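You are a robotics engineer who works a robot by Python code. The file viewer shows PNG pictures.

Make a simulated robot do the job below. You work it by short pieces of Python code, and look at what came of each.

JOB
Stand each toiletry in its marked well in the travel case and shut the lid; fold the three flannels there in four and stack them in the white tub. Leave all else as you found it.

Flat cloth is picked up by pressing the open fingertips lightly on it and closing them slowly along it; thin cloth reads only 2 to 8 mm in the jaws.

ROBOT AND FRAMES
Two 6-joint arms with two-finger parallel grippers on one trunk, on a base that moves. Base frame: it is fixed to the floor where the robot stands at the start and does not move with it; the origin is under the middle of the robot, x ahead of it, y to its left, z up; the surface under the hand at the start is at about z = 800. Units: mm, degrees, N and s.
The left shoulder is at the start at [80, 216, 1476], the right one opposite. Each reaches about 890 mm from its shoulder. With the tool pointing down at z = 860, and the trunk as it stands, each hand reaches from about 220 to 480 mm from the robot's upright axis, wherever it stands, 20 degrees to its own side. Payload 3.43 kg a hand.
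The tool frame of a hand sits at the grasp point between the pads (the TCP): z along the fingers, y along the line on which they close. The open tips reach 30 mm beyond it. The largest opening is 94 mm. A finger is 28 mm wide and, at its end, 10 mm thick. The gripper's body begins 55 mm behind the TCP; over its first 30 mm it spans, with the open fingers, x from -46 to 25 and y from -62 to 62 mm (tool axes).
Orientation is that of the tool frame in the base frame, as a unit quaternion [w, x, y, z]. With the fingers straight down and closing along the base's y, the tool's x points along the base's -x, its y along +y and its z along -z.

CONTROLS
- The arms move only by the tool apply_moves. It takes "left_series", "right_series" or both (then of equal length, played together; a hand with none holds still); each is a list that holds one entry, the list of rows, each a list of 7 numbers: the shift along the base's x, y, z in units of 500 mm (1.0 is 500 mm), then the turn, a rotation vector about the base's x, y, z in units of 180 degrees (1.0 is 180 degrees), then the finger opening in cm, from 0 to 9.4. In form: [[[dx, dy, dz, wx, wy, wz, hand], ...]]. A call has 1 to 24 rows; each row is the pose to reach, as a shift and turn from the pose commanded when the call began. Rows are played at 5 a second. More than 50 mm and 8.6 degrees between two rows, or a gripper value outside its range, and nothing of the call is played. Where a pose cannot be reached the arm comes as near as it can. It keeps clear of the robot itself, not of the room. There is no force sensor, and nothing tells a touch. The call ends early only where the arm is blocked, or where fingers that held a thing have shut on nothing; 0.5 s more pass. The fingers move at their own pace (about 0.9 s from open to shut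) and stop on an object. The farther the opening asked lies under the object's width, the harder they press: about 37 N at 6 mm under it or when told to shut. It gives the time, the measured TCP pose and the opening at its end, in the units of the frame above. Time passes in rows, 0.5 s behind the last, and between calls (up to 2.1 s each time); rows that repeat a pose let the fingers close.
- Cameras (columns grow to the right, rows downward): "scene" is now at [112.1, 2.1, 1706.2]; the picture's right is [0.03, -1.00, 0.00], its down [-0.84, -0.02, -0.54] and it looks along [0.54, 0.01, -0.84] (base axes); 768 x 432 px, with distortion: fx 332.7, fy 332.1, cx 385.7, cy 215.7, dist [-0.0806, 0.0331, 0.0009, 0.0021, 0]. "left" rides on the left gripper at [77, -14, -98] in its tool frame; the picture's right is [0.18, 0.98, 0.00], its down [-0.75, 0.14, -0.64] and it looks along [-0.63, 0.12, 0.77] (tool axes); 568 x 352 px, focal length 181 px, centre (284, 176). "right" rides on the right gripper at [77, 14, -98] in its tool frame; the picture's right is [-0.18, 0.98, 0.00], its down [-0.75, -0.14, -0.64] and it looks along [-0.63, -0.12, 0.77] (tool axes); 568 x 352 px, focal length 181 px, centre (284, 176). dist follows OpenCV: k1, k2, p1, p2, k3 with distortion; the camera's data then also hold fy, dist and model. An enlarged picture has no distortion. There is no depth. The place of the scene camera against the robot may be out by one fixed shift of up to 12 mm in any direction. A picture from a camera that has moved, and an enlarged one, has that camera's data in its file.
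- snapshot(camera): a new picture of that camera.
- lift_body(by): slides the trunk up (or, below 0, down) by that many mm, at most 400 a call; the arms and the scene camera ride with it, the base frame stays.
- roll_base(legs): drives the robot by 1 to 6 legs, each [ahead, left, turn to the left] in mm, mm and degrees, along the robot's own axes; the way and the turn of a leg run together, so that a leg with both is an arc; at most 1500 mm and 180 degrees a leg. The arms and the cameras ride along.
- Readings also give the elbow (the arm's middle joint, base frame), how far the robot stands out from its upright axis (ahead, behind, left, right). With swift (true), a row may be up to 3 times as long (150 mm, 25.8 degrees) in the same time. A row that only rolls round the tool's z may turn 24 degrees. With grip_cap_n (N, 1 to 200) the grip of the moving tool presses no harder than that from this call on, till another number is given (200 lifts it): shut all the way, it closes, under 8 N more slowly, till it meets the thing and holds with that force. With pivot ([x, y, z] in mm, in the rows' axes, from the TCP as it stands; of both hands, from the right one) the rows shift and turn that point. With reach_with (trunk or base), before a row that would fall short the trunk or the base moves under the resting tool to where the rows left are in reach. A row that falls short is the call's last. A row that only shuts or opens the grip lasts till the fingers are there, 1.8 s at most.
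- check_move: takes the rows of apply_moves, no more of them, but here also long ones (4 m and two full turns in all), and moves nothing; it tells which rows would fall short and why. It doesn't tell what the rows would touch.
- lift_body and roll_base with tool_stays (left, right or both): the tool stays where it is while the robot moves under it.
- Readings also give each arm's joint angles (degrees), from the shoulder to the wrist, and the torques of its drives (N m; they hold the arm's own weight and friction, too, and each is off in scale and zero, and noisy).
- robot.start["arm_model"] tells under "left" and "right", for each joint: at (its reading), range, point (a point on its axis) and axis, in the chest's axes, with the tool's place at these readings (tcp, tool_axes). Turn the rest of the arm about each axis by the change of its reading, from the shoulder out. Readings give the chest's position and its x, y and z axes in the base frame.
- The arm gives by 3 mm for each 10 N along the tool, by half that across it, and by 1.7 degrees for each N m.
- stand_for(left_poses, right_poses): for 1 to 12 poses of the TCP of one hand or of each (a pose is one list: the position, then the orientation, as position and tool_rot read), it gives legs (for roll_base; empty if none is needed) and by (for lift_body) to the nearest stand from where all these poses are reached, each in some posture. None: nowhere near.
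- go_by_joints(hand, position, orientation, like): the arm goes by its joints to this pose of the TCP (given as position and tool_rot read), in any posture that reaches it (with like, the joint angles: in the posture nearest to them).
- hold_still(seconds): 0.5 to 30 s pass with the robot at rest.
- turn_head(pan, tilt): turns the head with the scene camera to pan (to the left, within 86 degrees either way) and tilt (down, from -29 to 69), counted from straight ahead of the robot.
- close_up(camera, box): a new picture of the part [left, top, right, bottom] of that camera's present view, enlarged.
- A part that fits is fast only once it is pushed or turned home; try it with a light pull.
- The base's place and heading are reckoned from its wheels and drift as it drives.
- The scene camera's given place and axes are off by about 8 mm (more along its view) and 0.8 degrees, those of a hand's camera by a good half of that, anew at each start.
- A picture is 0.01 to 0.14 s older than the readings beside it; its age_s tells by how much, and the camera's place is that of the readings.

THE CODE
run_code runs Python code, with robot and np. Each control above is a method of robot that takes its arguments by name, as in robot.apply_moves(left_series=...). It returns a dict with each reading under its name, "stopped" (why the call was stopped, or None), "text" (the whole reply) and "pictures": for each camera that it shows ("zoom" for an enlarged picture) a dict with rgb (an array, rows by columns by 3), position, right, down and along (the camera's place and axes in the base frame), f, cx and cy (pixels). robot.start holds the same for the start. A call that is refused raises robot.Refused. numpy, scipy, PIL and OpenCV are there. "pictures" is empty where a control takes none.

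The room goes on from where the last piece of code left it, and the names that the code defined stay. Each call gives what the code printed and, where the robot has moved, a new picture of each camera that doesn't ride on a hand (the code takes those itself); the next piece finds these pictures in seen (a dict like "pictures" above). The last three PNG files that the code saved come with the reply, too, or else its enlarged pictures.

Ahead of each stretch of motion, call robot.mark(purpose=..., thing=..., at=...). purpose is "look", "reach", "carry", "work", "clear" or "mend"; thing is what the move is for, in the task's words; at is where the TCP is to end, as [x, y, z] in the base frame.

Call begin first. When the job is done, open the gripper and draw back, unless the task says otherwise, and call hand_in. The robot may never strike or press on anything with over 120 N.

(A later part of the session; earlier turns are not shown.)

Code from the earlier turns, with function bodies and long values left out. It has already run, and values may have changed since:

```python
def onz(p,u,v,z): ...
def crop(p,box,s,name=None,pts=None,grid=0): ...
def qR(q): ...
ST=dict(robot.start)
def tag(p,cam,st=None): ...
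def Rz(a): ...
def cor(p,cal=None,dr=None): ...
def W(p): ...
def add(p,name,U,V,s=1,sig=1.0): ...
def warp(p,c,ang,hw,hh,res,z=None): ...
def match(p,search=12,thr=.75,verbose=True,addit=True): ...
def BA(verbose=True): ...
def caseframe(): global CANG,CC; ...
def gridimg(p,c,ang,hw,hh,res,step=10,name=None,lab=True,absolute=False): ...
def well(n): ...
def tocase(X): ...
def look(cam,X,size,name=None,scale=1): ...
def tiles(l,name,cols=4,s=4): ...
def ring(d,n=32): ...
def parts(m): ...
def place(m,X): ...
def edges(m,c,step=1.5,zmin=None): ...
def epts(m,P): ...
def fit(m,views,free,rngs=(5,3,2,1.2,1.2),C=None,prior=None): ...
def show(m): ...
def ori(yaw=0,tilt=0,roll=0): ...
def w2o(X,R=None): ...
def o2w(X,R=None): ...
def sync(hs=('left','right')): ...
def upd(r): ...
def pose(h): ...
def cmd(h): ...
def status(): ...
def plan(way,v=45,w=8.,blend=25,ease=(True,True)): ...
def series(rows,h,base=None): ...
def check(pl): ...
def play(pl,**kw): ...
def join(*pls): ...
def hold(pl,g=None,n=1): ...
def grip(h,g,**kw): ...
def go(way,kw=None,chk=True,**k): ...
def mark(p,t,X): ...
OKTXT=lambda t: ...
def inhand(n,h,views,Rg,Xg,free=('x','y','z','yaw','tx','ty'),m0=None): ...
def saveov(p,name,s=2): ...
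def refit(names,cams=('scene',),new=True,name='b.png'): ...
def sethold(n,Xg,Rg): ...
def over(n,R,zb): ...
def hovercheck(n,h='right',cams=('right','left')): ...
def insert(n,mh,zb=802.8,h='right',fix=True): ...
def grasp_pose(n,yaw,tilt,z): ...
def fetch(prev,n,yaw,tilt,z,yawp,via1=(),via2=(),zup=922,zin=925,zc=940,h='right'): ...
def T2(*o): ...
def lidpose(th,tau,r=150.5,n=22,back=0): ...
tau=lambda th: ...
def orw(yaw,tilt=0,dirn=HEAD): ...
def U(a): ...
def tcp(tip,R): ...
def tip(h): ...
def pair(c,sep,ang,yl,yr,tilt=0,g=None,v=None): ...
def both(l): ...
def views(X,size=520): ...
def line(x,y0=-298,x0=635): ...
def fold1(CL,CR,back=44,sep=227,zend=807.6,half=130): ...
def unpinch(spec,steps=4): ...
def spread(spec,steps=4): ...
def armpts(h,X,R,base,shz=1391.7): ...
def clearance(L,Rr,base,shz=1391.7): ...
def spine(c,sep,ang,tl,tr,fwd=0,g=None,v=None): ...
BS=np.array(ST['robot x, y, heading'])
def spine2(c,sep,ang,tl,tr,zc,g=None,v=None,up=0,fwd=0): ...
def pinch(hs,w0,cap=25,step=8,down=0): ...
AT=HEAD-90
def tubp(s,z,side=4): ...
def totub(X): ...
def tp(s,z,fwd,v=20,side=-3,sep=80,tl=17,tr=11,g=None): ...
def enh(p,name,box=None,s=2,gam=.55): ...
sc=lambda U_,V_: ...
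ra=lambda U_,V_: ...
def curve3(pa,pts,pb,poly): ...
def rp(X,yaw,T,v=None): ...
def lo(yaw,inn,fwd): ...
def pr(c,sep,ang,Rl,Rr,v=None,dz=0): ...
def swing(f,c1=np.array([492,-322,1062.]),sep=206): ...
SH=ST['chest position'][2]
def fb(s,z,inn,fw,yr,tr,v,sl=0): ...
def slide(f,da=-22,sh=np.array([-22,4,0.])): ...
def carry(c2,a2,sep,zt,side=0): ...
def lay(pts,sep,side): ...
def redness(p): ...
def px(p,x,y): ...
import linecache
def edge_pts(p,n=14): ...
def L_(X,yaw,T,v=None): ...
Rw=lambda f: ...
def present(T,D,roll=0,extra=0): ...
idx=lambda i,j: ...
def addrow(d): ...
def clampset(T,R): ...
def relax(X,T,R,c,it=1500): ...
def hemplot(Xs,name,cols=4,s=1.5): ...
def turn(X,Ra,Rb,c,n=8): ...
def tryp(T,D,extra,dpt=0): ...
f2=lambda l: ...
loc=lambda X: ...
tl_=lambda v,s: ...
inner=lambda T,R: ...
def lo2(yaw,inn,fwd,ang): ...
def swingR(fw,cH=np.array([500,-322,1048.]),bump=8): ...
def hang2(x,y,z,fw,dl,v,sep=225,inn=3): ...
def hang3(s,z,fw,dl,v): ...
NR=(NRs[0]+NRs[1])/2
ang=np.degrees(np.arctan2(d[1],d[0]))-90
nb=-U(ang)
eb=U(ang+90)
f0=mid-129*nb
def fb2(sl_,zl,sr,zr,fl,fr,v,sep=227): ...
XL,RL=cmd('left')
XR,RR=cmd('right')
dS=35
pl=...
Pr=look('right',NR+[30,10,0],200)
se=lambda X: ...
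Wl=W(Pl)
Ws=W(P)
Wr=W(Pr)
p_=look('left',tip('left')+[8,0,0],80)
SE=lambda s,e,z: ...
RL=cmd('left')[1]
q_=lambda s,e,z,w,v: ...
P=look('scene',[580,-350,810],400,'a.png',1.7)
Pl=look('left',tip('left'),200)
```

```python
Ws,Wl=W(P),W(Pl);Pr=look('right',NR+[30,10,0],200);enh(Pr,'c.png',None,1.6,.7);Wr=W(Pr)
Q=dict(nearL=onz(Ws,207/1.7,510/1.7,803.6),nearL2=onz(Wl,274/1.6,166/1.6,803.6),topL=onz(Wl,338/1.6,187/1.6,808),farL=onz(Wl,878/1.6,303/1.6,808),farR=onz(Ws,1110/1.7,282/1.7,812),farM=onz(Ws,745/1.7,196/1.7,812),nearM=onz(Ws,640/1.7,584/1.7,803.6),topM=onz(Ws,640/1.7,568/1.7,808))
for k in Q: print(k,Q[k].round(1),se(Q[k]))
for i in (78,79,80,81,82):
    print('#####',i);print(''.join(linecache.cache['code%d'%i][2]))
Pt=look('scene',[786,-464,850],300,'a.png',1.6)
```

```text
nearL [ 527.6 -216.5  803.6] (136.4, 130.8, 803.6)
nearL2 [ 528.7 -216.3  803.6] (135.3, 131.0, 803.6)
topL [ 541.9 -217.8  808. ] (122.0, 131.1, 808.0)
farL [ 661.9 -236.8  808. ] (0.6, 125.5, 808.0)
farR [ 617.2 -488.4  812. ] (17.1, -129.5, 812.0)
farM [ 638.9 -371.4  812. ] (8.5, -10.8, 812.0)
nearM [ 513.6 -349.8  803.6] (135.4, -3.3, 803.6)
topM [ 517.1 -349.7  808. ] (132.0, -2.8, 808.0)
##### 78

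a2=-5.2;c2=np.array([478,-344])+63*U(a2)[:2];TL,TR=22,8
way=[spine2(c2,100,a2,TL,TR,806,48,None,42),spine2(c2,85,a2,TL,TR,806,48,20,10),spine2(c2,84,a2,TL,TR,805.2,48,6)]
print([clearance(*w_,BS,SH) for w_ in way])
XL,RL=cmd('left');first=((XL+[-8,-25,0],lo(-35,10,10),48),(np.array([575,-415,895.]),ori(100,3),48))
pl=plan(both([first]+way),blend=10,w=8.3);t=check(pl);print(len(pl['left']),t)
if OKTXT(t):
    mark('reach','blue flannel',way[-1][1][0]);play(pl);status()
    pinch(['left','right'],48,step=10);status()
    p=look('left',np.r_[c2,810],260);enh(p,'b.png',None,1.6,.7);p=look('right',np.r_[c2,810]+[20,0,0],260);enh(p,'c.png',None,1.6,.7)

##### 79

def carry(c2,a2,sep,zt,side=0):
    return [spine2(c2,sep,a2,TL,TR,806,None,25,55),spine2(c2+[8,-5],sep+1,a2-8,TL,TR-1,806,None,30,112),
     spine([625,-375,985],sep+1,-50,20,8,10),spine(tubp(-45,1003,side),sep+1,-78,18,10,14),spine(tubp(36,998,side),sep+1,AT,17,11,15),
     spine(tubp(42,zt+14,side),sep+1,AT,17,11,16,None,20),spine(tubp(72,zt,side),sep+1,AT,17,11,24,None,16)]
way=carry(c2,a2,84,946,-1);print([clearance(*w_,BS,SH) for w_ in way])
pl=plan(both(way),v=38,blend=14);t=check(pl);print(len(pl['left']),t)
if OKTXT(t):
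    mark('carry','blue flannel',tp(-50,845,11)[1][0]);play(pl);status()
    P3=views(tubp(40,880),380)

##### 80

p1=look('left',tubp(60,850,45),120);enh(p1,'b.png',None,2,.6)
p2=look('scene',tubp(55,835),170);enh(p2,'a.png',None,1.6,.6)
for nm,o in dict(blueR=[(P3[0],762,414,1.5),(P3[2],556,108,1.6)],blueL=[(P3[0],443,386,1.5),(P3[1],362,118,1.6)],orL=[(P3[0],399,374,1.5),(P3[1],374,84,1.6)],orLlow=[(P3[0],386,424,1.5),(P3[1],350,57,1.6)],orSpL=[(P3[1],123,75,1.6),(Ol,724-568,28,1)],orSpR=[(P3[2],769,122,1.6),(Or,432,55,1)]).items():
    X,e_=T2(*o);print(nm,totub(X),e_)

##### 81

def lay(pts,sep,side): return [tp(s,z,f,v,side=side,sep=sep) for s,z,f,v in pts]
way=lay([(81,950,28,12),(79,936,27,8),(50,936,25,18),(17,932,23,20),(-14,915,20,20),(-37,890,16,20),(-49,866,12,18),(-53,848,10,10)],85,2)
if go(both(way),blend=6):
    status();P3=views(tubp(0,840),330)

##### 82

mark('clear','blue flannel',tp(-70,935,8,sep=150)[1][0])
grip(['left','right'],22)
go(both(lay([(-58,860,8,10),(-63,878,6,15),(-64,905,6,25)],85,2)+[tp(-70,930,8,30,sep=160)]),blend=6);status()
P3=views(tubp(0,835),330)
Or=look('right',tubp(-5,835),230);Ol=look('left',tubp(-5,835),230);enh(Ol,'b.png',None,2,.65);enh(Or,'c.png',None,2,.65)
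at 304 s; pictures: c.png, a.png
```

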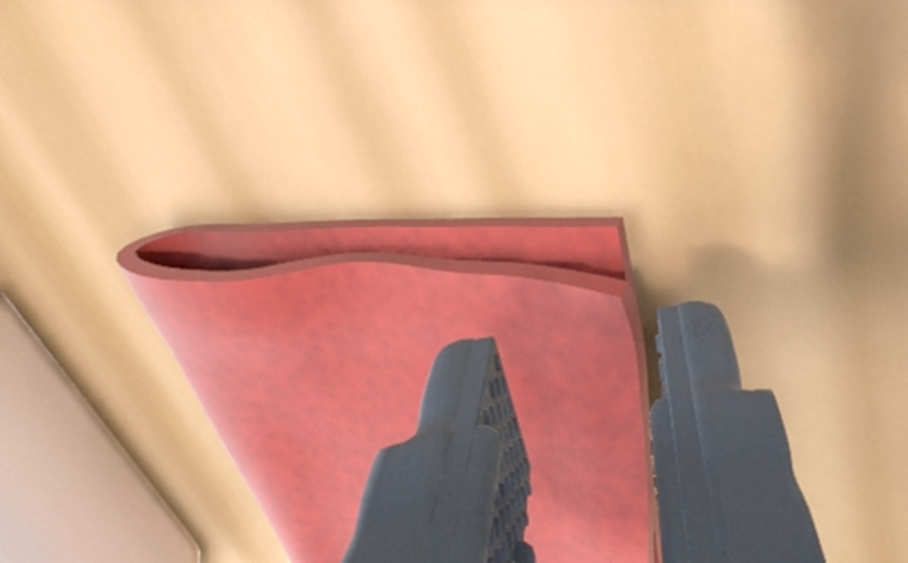

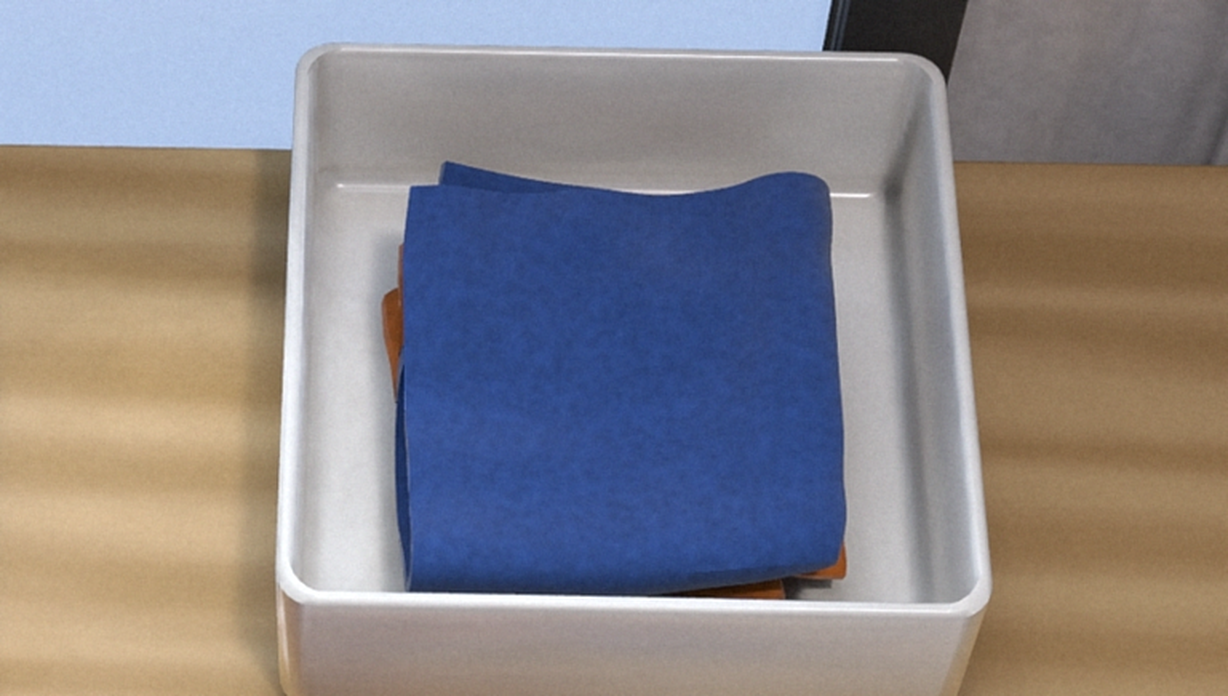

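```python
a2=-8.1;c2=SE(72,6,0)[:2];TL,TR=22,8;print(c2)
way=[spine2(c2,100,a2,TL,TR,806,48,None,42),spine2(c2,85,a2,TL,TR,806,48,20,10),spine2(c2,84,a2,TL,TR,805.2,48,6)]
print([clearance(*w_,BS,SH) for w_ in way])
XL,RL=cmd('left');XR,RR=cmd('right')
up0=((XL+[0,0,22],RL,48,22),(XR+[12,2,18],orw(90,16,ang),48,22))
first=((np.array([535,-280,882.]),ori(-48,12),48),(np.array([585,-420,892.]),ori(132,5),48))
pl=plan(both([up0,first]+way),blend=10,w=8.3);t=check(pl);print(len(pl['left']),t,[clearance(a,b,BS,SH)['gap'] for a,b in zip(pl['left'],pl['right'])])
if OKTXT(t):
    mark('reach','red flannel',way[-1][1][0]);play(pl);status()
    P=look('scene',np.r_[c2,810],400,'a.png',1.5)
    p=look('left',np.r_[c2,810],300);enh(p,'b.png',None,1.6,.7);p=look('right',np.r_[c2,810]+[20,0,0],300);enh(p,'c.png',None,1.6,.7)
```

```text
[ 577.69322644 -347.63620921]
[{'gap': 34, 'D': (465, 634), 'j5': (73, 91)}, {'gap': 30, 'D': (495, 649), 'j5': (68, 85)}, {'gap': 32, 'D': (504, 655), 'j5': (66, 82)}]
17 every row is in reach [114, 112, 109, 99, 90, 82, 76, 69, 56, 47, 45, 46, 34, 31, 30, 31, 32]
left [ 525.2 -340.6  839.1] err [ 0.2 -0.5  1.2] [ 0.2  0.  -0.1] w 47.0 j [-29.1, -11.3, 0.0, 98.1, -7.4, -66.2, 19.9]
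right [ 623.  -353.6  838.4] err [-0.4  0.5  1.7] [-0.  -0.2 -0.2] w 47.5 j [-30.1, 30.1, 0.0, 46.4, 5.2, -82.4, -139.8]
t 308.4 chest [127.9, -422.9, 1446.5]
at 308 s; pictures: scene, a.png, b.png, c.png
```

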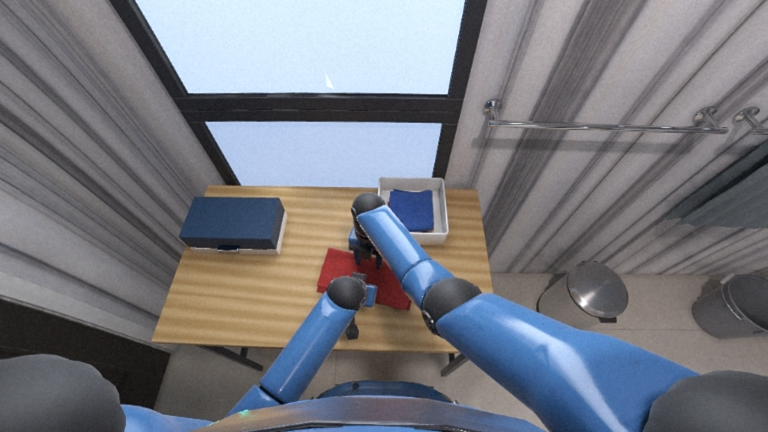

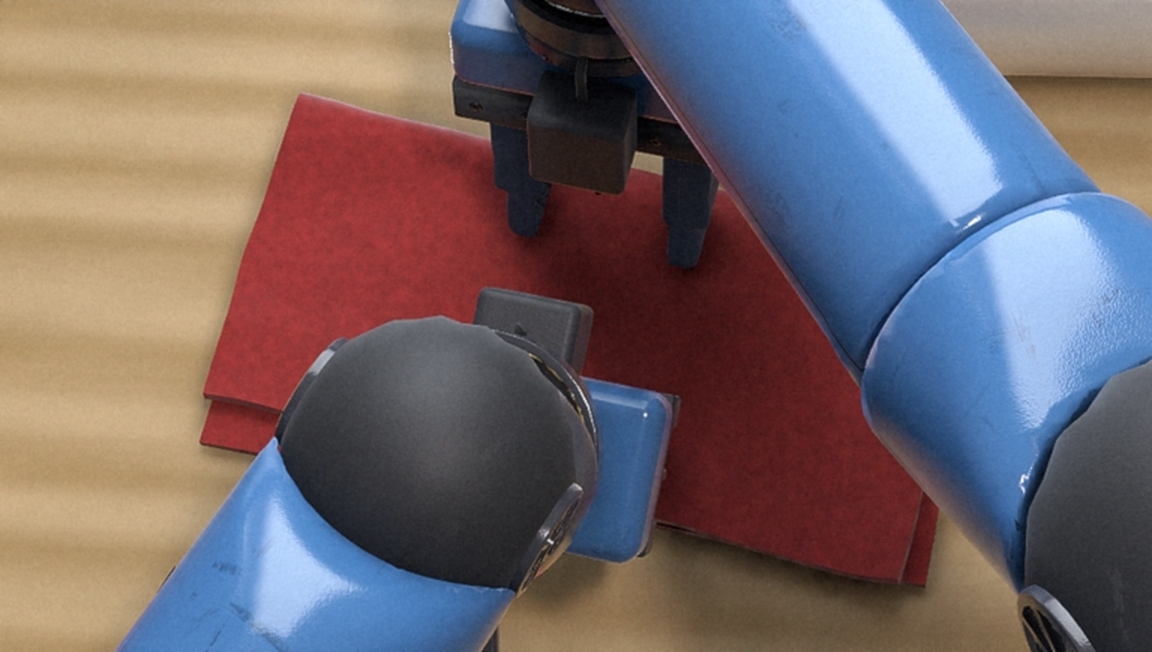

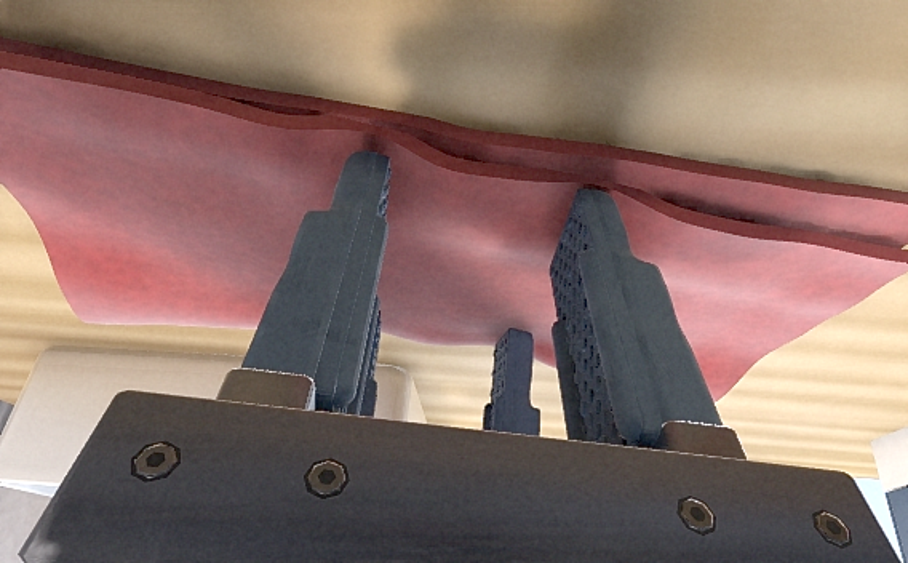

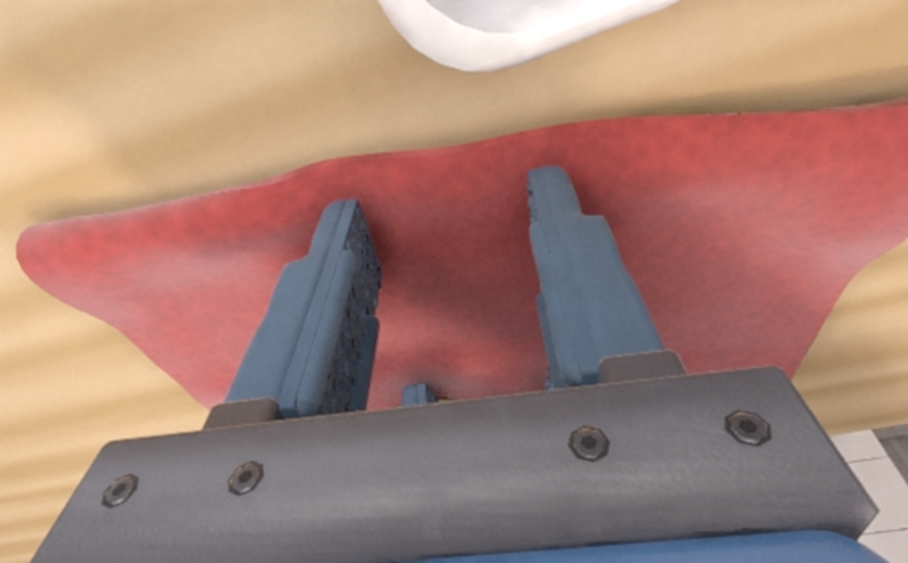

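```python
pinch(['left','right'],48,step=10);status()
p=look('left',np.r_[c2,810]+[-30,0,0],200);enh(p,'b.png',None,1.6,.7);p=look('right',np.r_[c2,810]+[30,0,0],200);enh(p,'c.png',None,1.6,.7)
```

```text
left [ 525.7 -340.5  839.9] err [ 0.7 -0.4  2.3] [-0.3 -0.2 -0.1] w 9.1 j [-28.9, -11.4, 0.0, 98.3, -7.1, -65.8, 19.8]
right [ 623.1 -353.6  838.5] err [-0.3  0.5  2.1] [ 0.3 -0.2 -0. ] w 8.6 j [-30.0, 30.0, 0.0, 46.6, 5.4, -82.4, -140.2]
t 311.7 chest [128.0, -423.1, 1446.4]
at 312 s; pictures: scene, b.png, c.png
```

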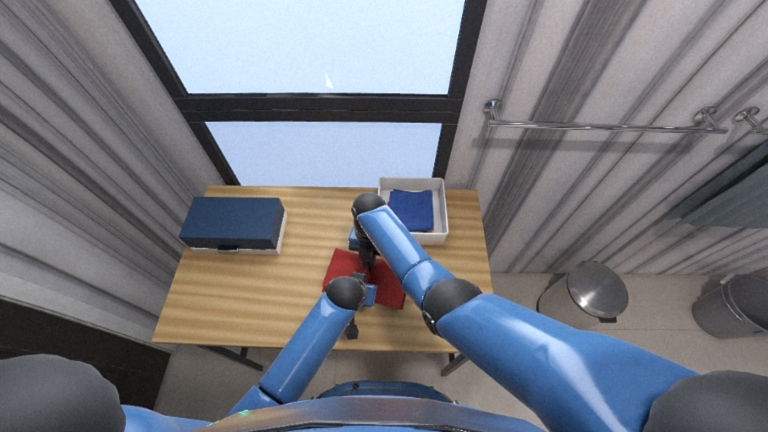

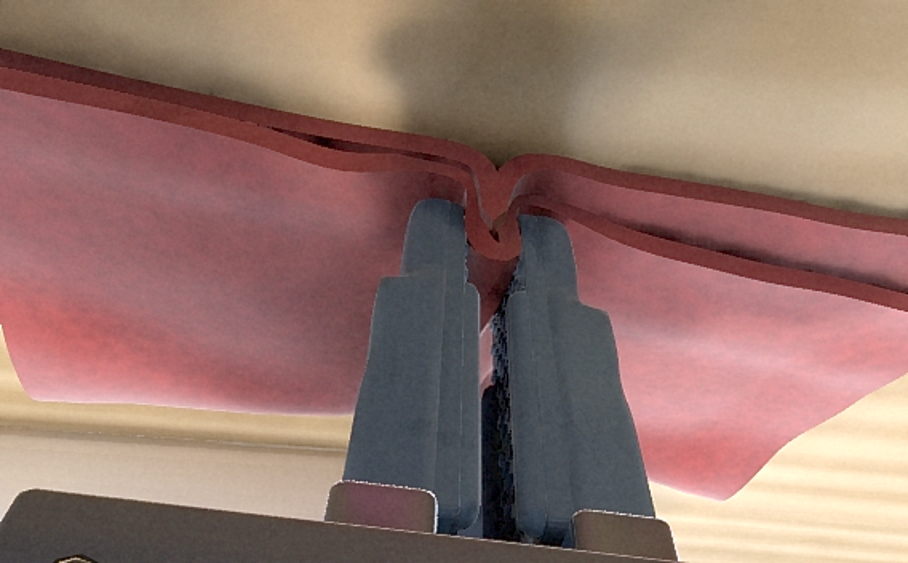

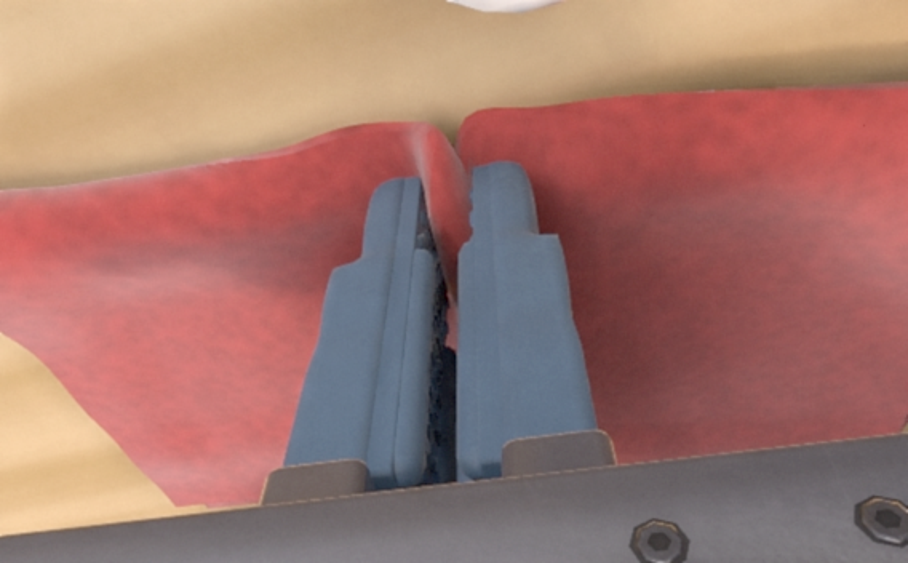

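```python
sepS=84;sd=-1
way=[spine2(c2,sepS,a2,TL,TR,806,None,25,55),spine2(c2+[4,-5],sepS+1,a2-8,TL,TR-1,806,None,30,118),
     spine([628,-385,998],sepS+1,-50,20,8,12),spine(tubp(-45,1016,sd),sepS+1,-78,18,10,16),spine(tubp(36,1012,sd),sepS+1,AT,17,11,17),
     spine(tubp(46,990,sd),sepS+1,AT,17,11,18,None,18)]
print([clearance(*w_,BS,SH) for w_ in way])
pl=plan(both(way),v=36,blend=14);t=check(pl);print(len(pl['left']),t)
if OKTXT(t):
    mark('carry','red flannel',tp(-53,874,10)[1][0]);play(pl);status()
    P3=views(tubp(40,900),380)
```

```text
[{'gap': 24, 'D': (459, 622), 'j5': (76, 95)}, {'gap': 39, 'D': (412, 581), 'j5': (86, 106)}, {'gap': 38, 'D': (409, 501), 'j5': (97, 108)}, {'gap': 38, 'D': (534, 527), 'j5': (92, 101)}, {'gap': 38, 'D': (616, 588), 'j5': (82, 90)}, {'gap': 38, 'D': (630, 602), 'j5': (77, 85)}]
19 every row is in reach
left [ 823.3 -414.  1018.5] err [ 1.  -0.9  1.2] [-0.   0.1  0.1] w 6.9 j [-17.8, 40.2, 0.0, 58.6, 11.2, -77.0, -75.3]
right [ 827.  -512.1 1019.1] err [0.4 0.4 1.1] [-0.2  0.1 -0.1] w 7.4 j [-5.9, 34.7, 0.0, 69.4, 8.9, -85.2, -84.9]
t 315.9 chest [128.8, -422.8, 1446.4]
at 316 s; pictures: scene, a.png, b.png, c.png
```

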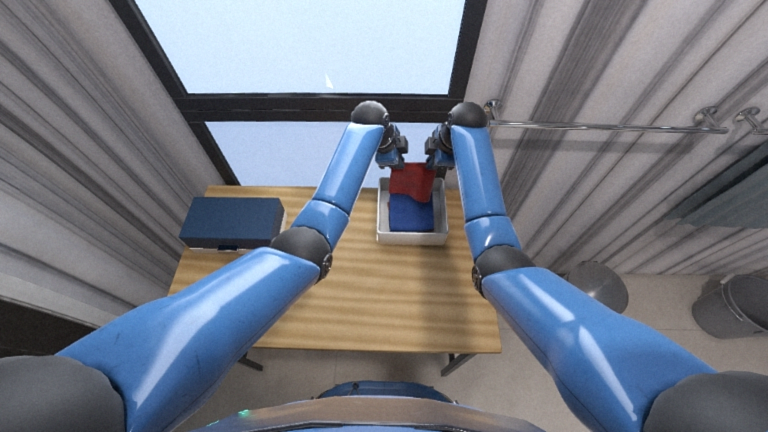

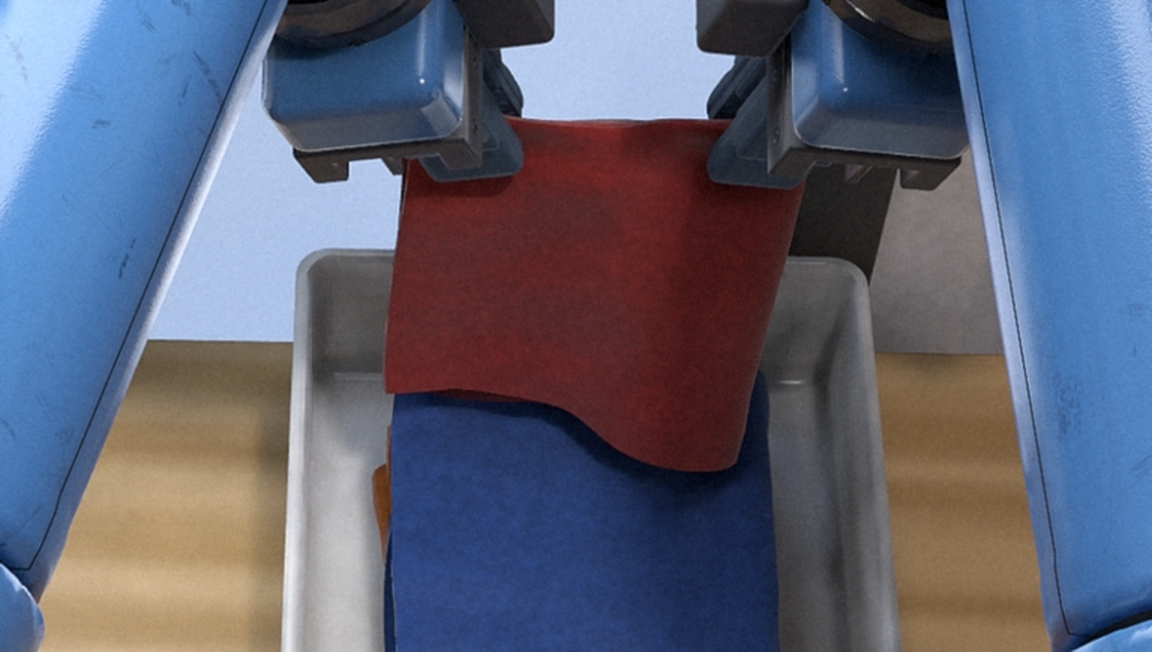

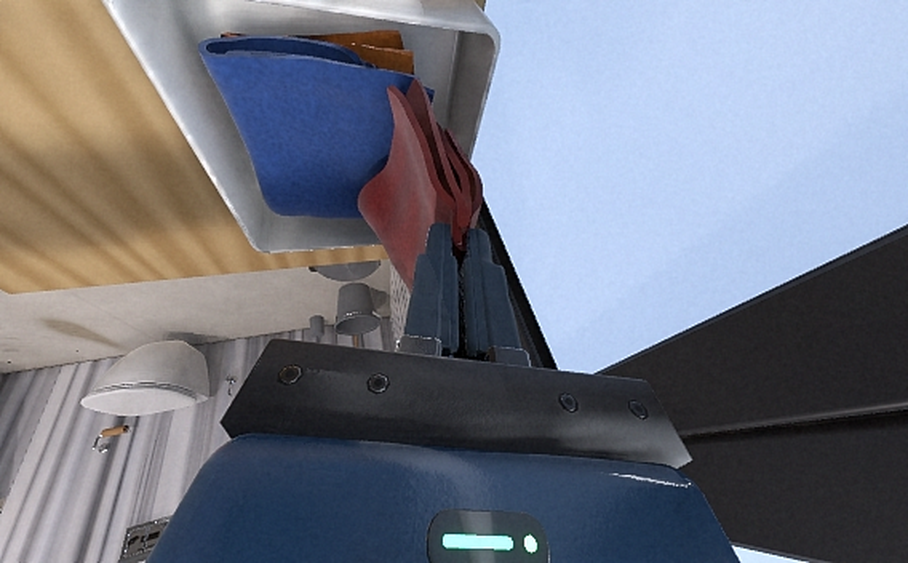

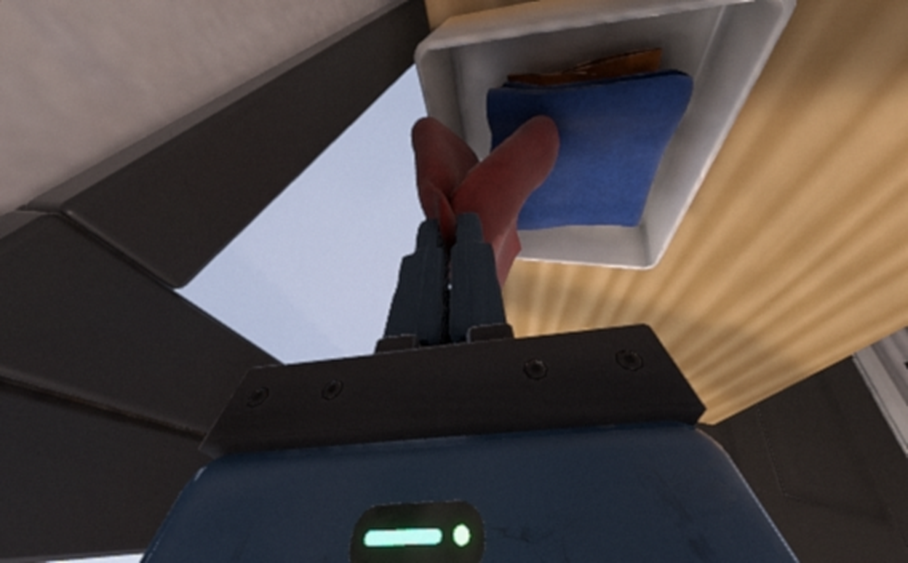

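```python
Hl=look('left',tubp(40,885,20),200);enh(Hl,'a.png',None,2,.65)
Hr=look('right',tubp(45,885,-50),220);enh(Hr,'b.png',None,2,.6)
for nm,o in dict(nearL=[(P3[0],386,393,1.5),(P3[1],389,87,1.6)],nearLobe=[(P3[0],700,471,1.5),(P3[1],358,203,1.6)],nearR=[(P3[0],735,462,1.5),(P3[2],545,116,1.6)]).items():
    X,e_=T2(*o);print(nm,totub(X),e_)
print('far lobe',[totub(onz(W(P3[2]),420/1.6,118/1.6,z)) for z in(870,880,890)])
print('far rim',totub(onz(W(P3[2]),425/1.6,110/1.6,870)),totub(onz(W(P3[2]),428/1.6,50/1.6,870)),totub(onz(W(P3[1]),495/1.6,45/1.6,870)))
print('blue',[totub(onz(W(P3[2]),u/1.6,v/1.6,850)) for u,v in[(487,95),(690,75),(640,223)]],[totub(onz(W(P3[1]),u/1.6,v/1.6,850)) for u,v in[(198,45),(415,77),(272,213)]])
print(totub(tip('left')),totub(tip('right')))
```

```text
nearL [ 27.5  66.7 883.9] [0.7, 0.7]
nearLobe [  3.3 -36.5 873.3] [1.9, 1.9]
nearR [ 13.6 -49.8 868.1] [0.9, 0.9]
far lobe [array([107.5, -54.4, 870. ]), array([102.5, -58.4, 880. ]), array([ 97.6, -62.3, 890. ])]
far rim [101.7 -59.8 870. ] [ 89.7 -95.2 870. ] [ 95.7  88.8 870. ]
blue [array([ 58.2, -59.1, 850. ]), array([-69. , -59.8, 850. ]), array([-73.7,  56.7, 850. ])] [array([-73.8,  64.9, 850. ]), array([ 50.6,  58.5, 850. ]), array([-75.1, -64.5, 850. ])]
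[ 46.9  40.5 991.2] [ 46.4 -43.2 991.1]
at 316 s; pictures: a.png, b.png
```

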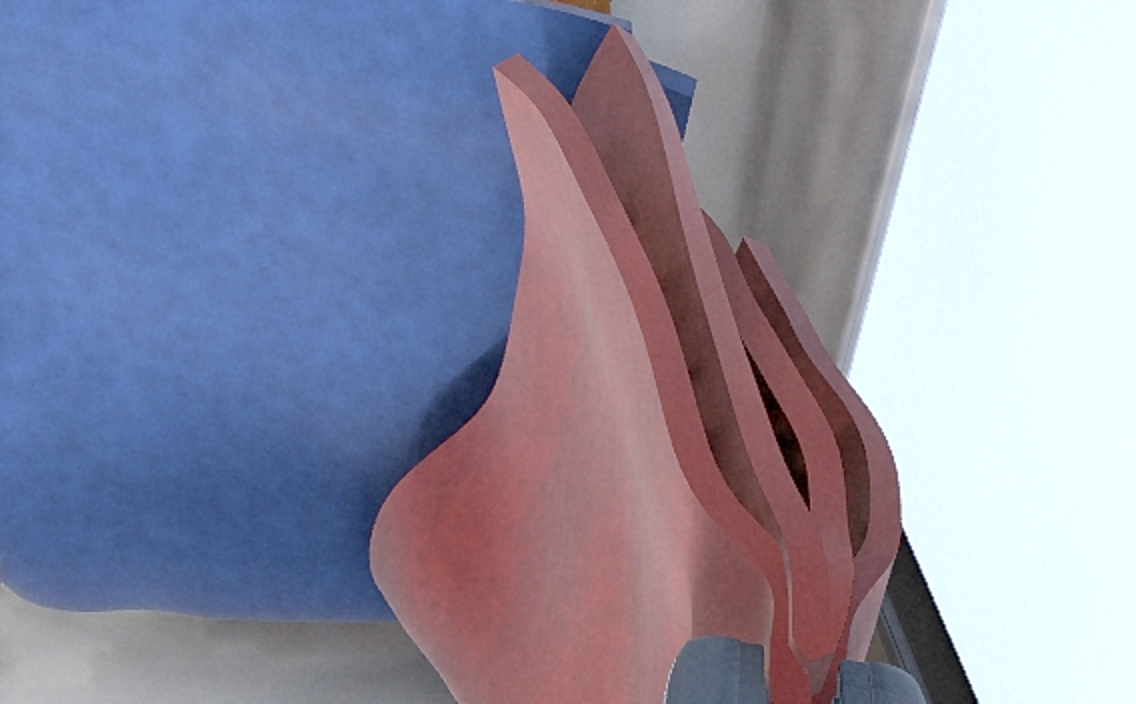

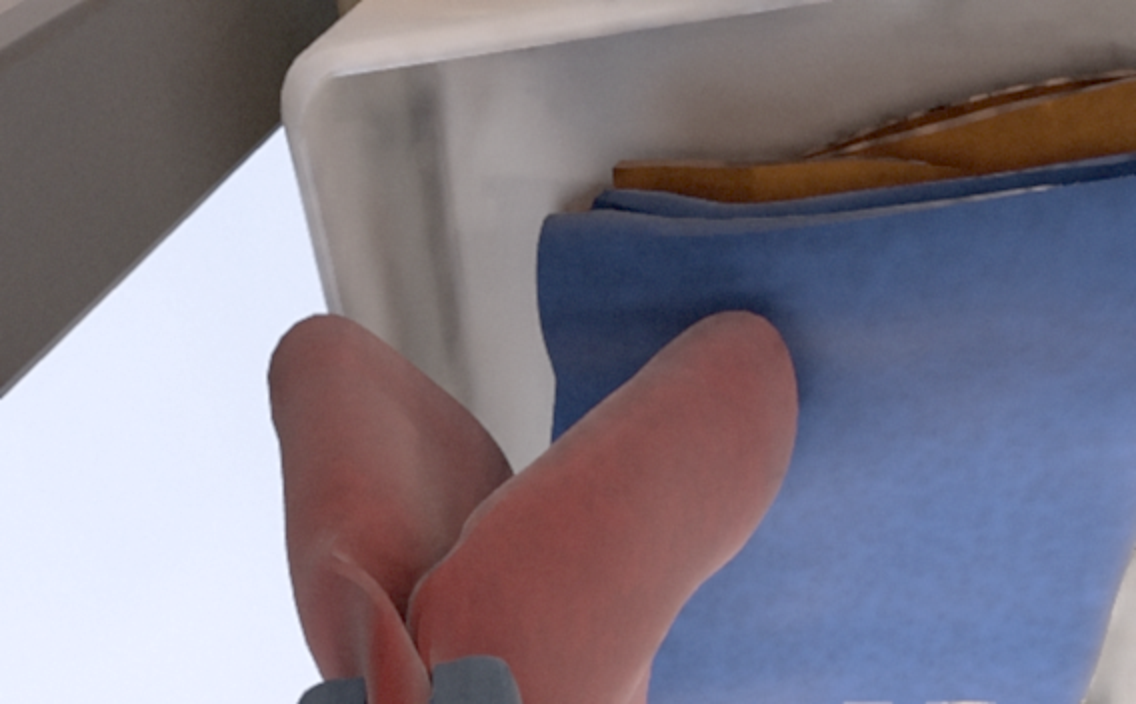

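```python
way=lay([(70,988,25,16),(81,976,28,12),(79,960,27,9),(50,958,25,18),(17,953,23,20),(-14,937,20,20),(-37,913,16,20),(-49,891,12,18),(-53,874,10,10)],85,-2)
print([clearance(*w_,BS,SH) for w_ in way[:3]])
mark('carry','red flannel',way[-1][1][0])
if go(both(way),blend=6):
    status();P3=views(tubp(0,860),330)
```

```text
[{'gap': 38, 'D': (633, 605), 'j5': (68, 76)}, {'gap': 38, 'D': (641, 613), 'j5': (62, 71)}, {'gap': 38, 'D': (648, 620), 'j5': (60, 69)}]
left [ 727.2 -418.7  903.2] err [-0.1 -0.3  0.9] [ 0.1 -0.5  0.1] w 6.7 j [-20.3, 27.0, 0.0, 61.7, 12.9, -73.3, -73.4]
right [ 731.2 -516.9  904.4] err [-0.5  0.9  1.4] [-0.2 -0.4 -0.3] w 6.7 j [-6.7, 21.0, 0.0, 72.2, 9.5, -81.7, -84.3]
t 319.8 chest [128.3, -422.9, 1446.4]
at 320 s; pictures: scene, a.png, b.png, c.png
```

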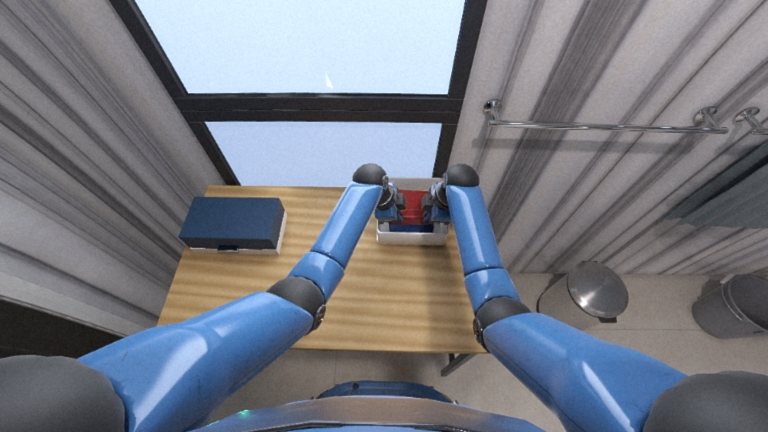

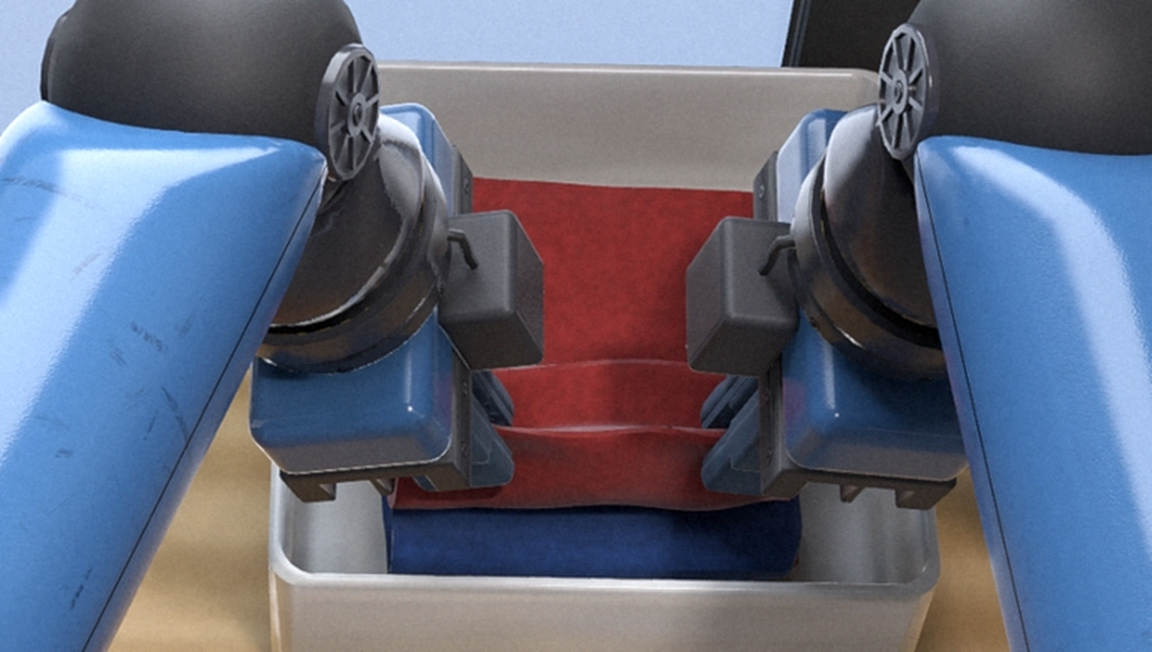

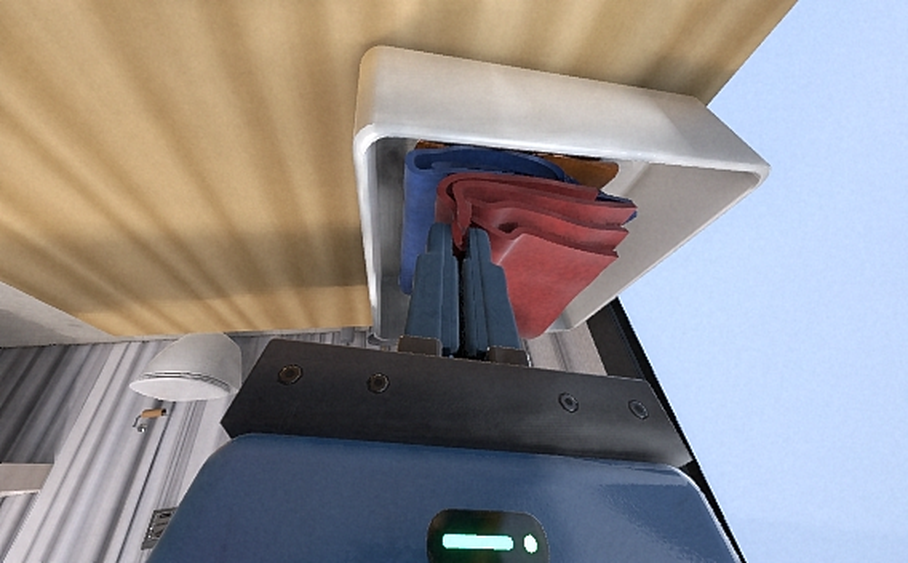

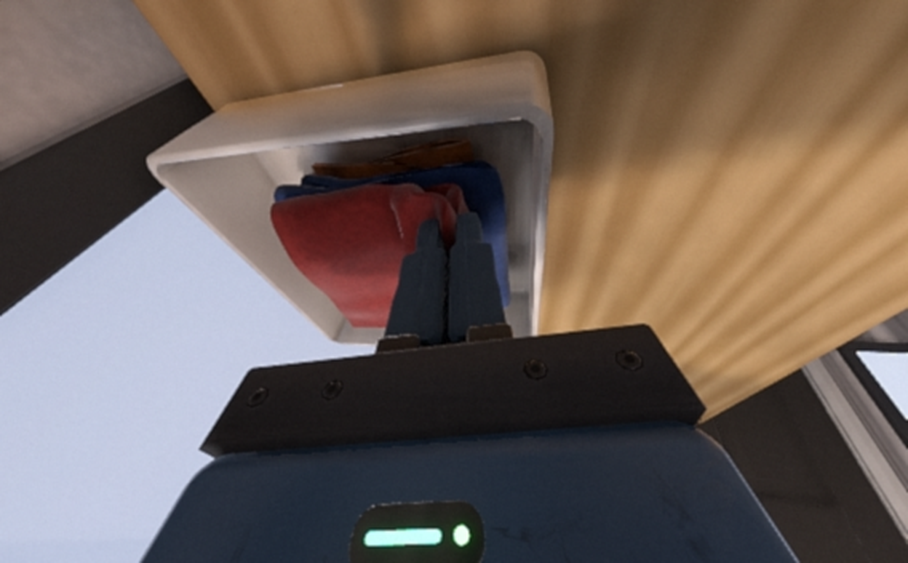

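```python
Hl=look('left',tubp(-10,868,55),190);enh(Hl,'a.png',None,2.2,.65)
Hr=look('right',tubp(-10,868,-55),190);enh(Hr,'b.png',None,2.2,.55)
```

```text
at 320 s; pictures: a.png, b.png
```

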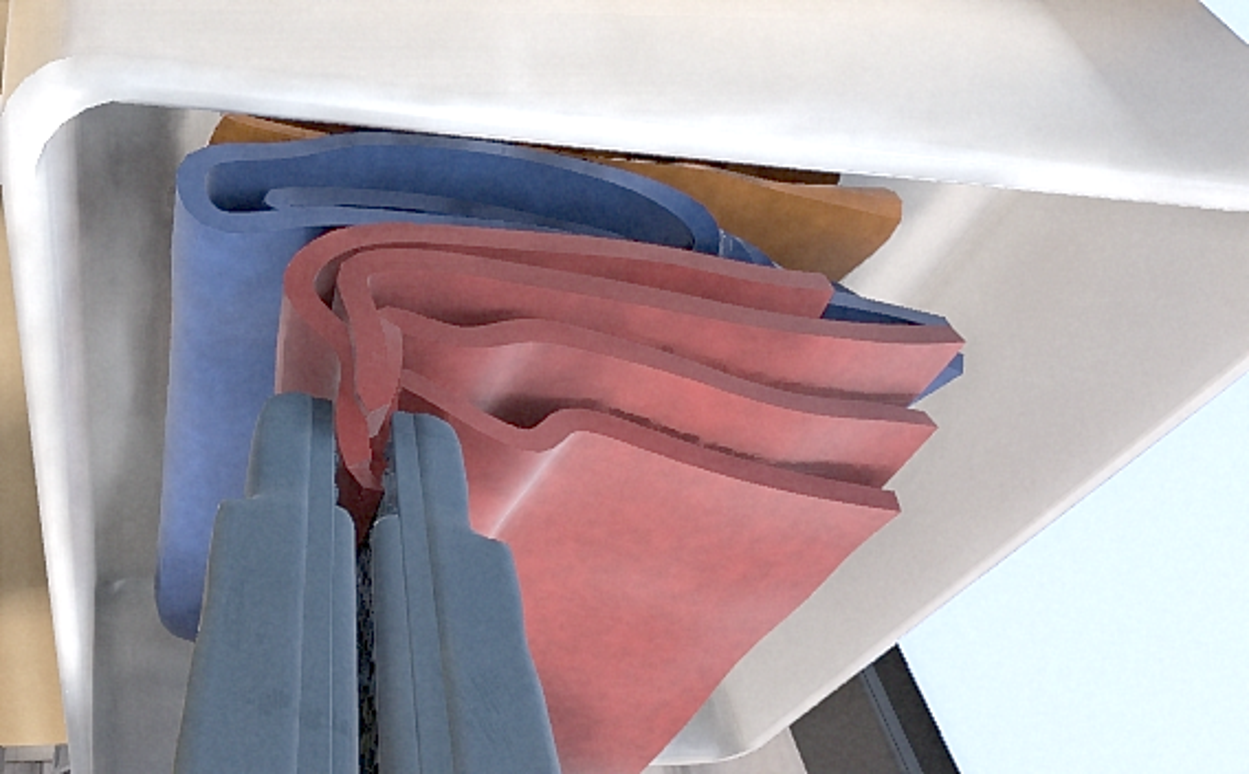

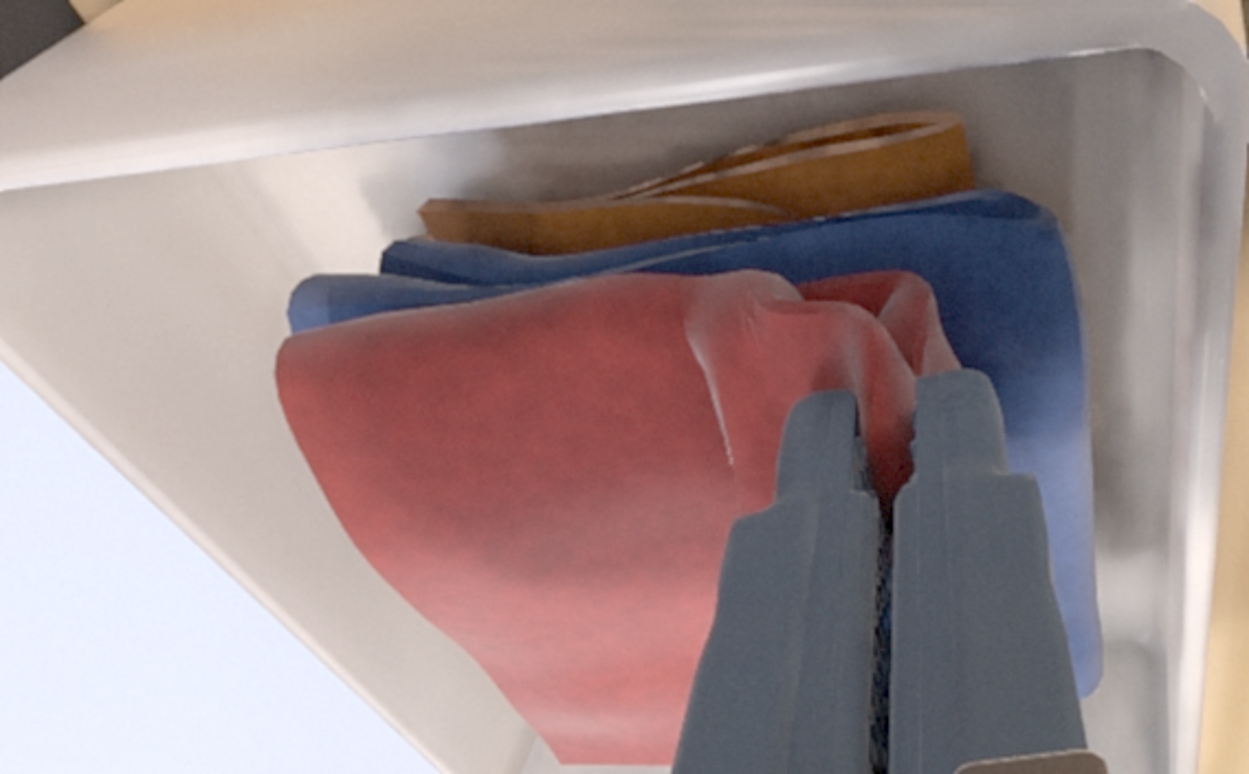

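```python
mark('carry','red flannel',tp(-60,876,18)[1][0])
go(both(lay([(-60,876,18,6)],85,-2)),w=4)
mark('clear','red flannel',tp(-76,956,10,sep=160)[1][0])
grip(['left','right'],22)
go(both(lay([(-66,886,16,10),(-72,902,13,15),(-74,928,11,25)],85,-2)+[tp(-76,956,10,30,sep=160)]),blend=6);status()
Pt=look('scene',tubp(0,860),300,'a.png',1.6)
Or=look('right',tubp(-5,860),240);Ol=look('left',tubp(-5,860),240);enh(Ol,'b.png',None,2,.65);enh(Or,'c.png',None,2,.65)
```

```text
left [ 703.  -383.3  984.4] err [ 0.3 -0.3  0.1] [0.  0.1 0.3] w 21.8 j [-17.1, 21.5, 0.0, 85.0, 13.3, -92.0, -72.0]
right [ 710.6 -557.1  985.9] err [0.1 0.2 0.9] [-0.2 -0.1 -0.1] w 21.8 j [-2.2, 18.0, 0.0, 91.5, 10.4, -98.8, -85.9]
t 324.4 chest [129.0, -422.9, 1446.4]
at 324 s; pictures: scene, a.png, b.png, c.png
```

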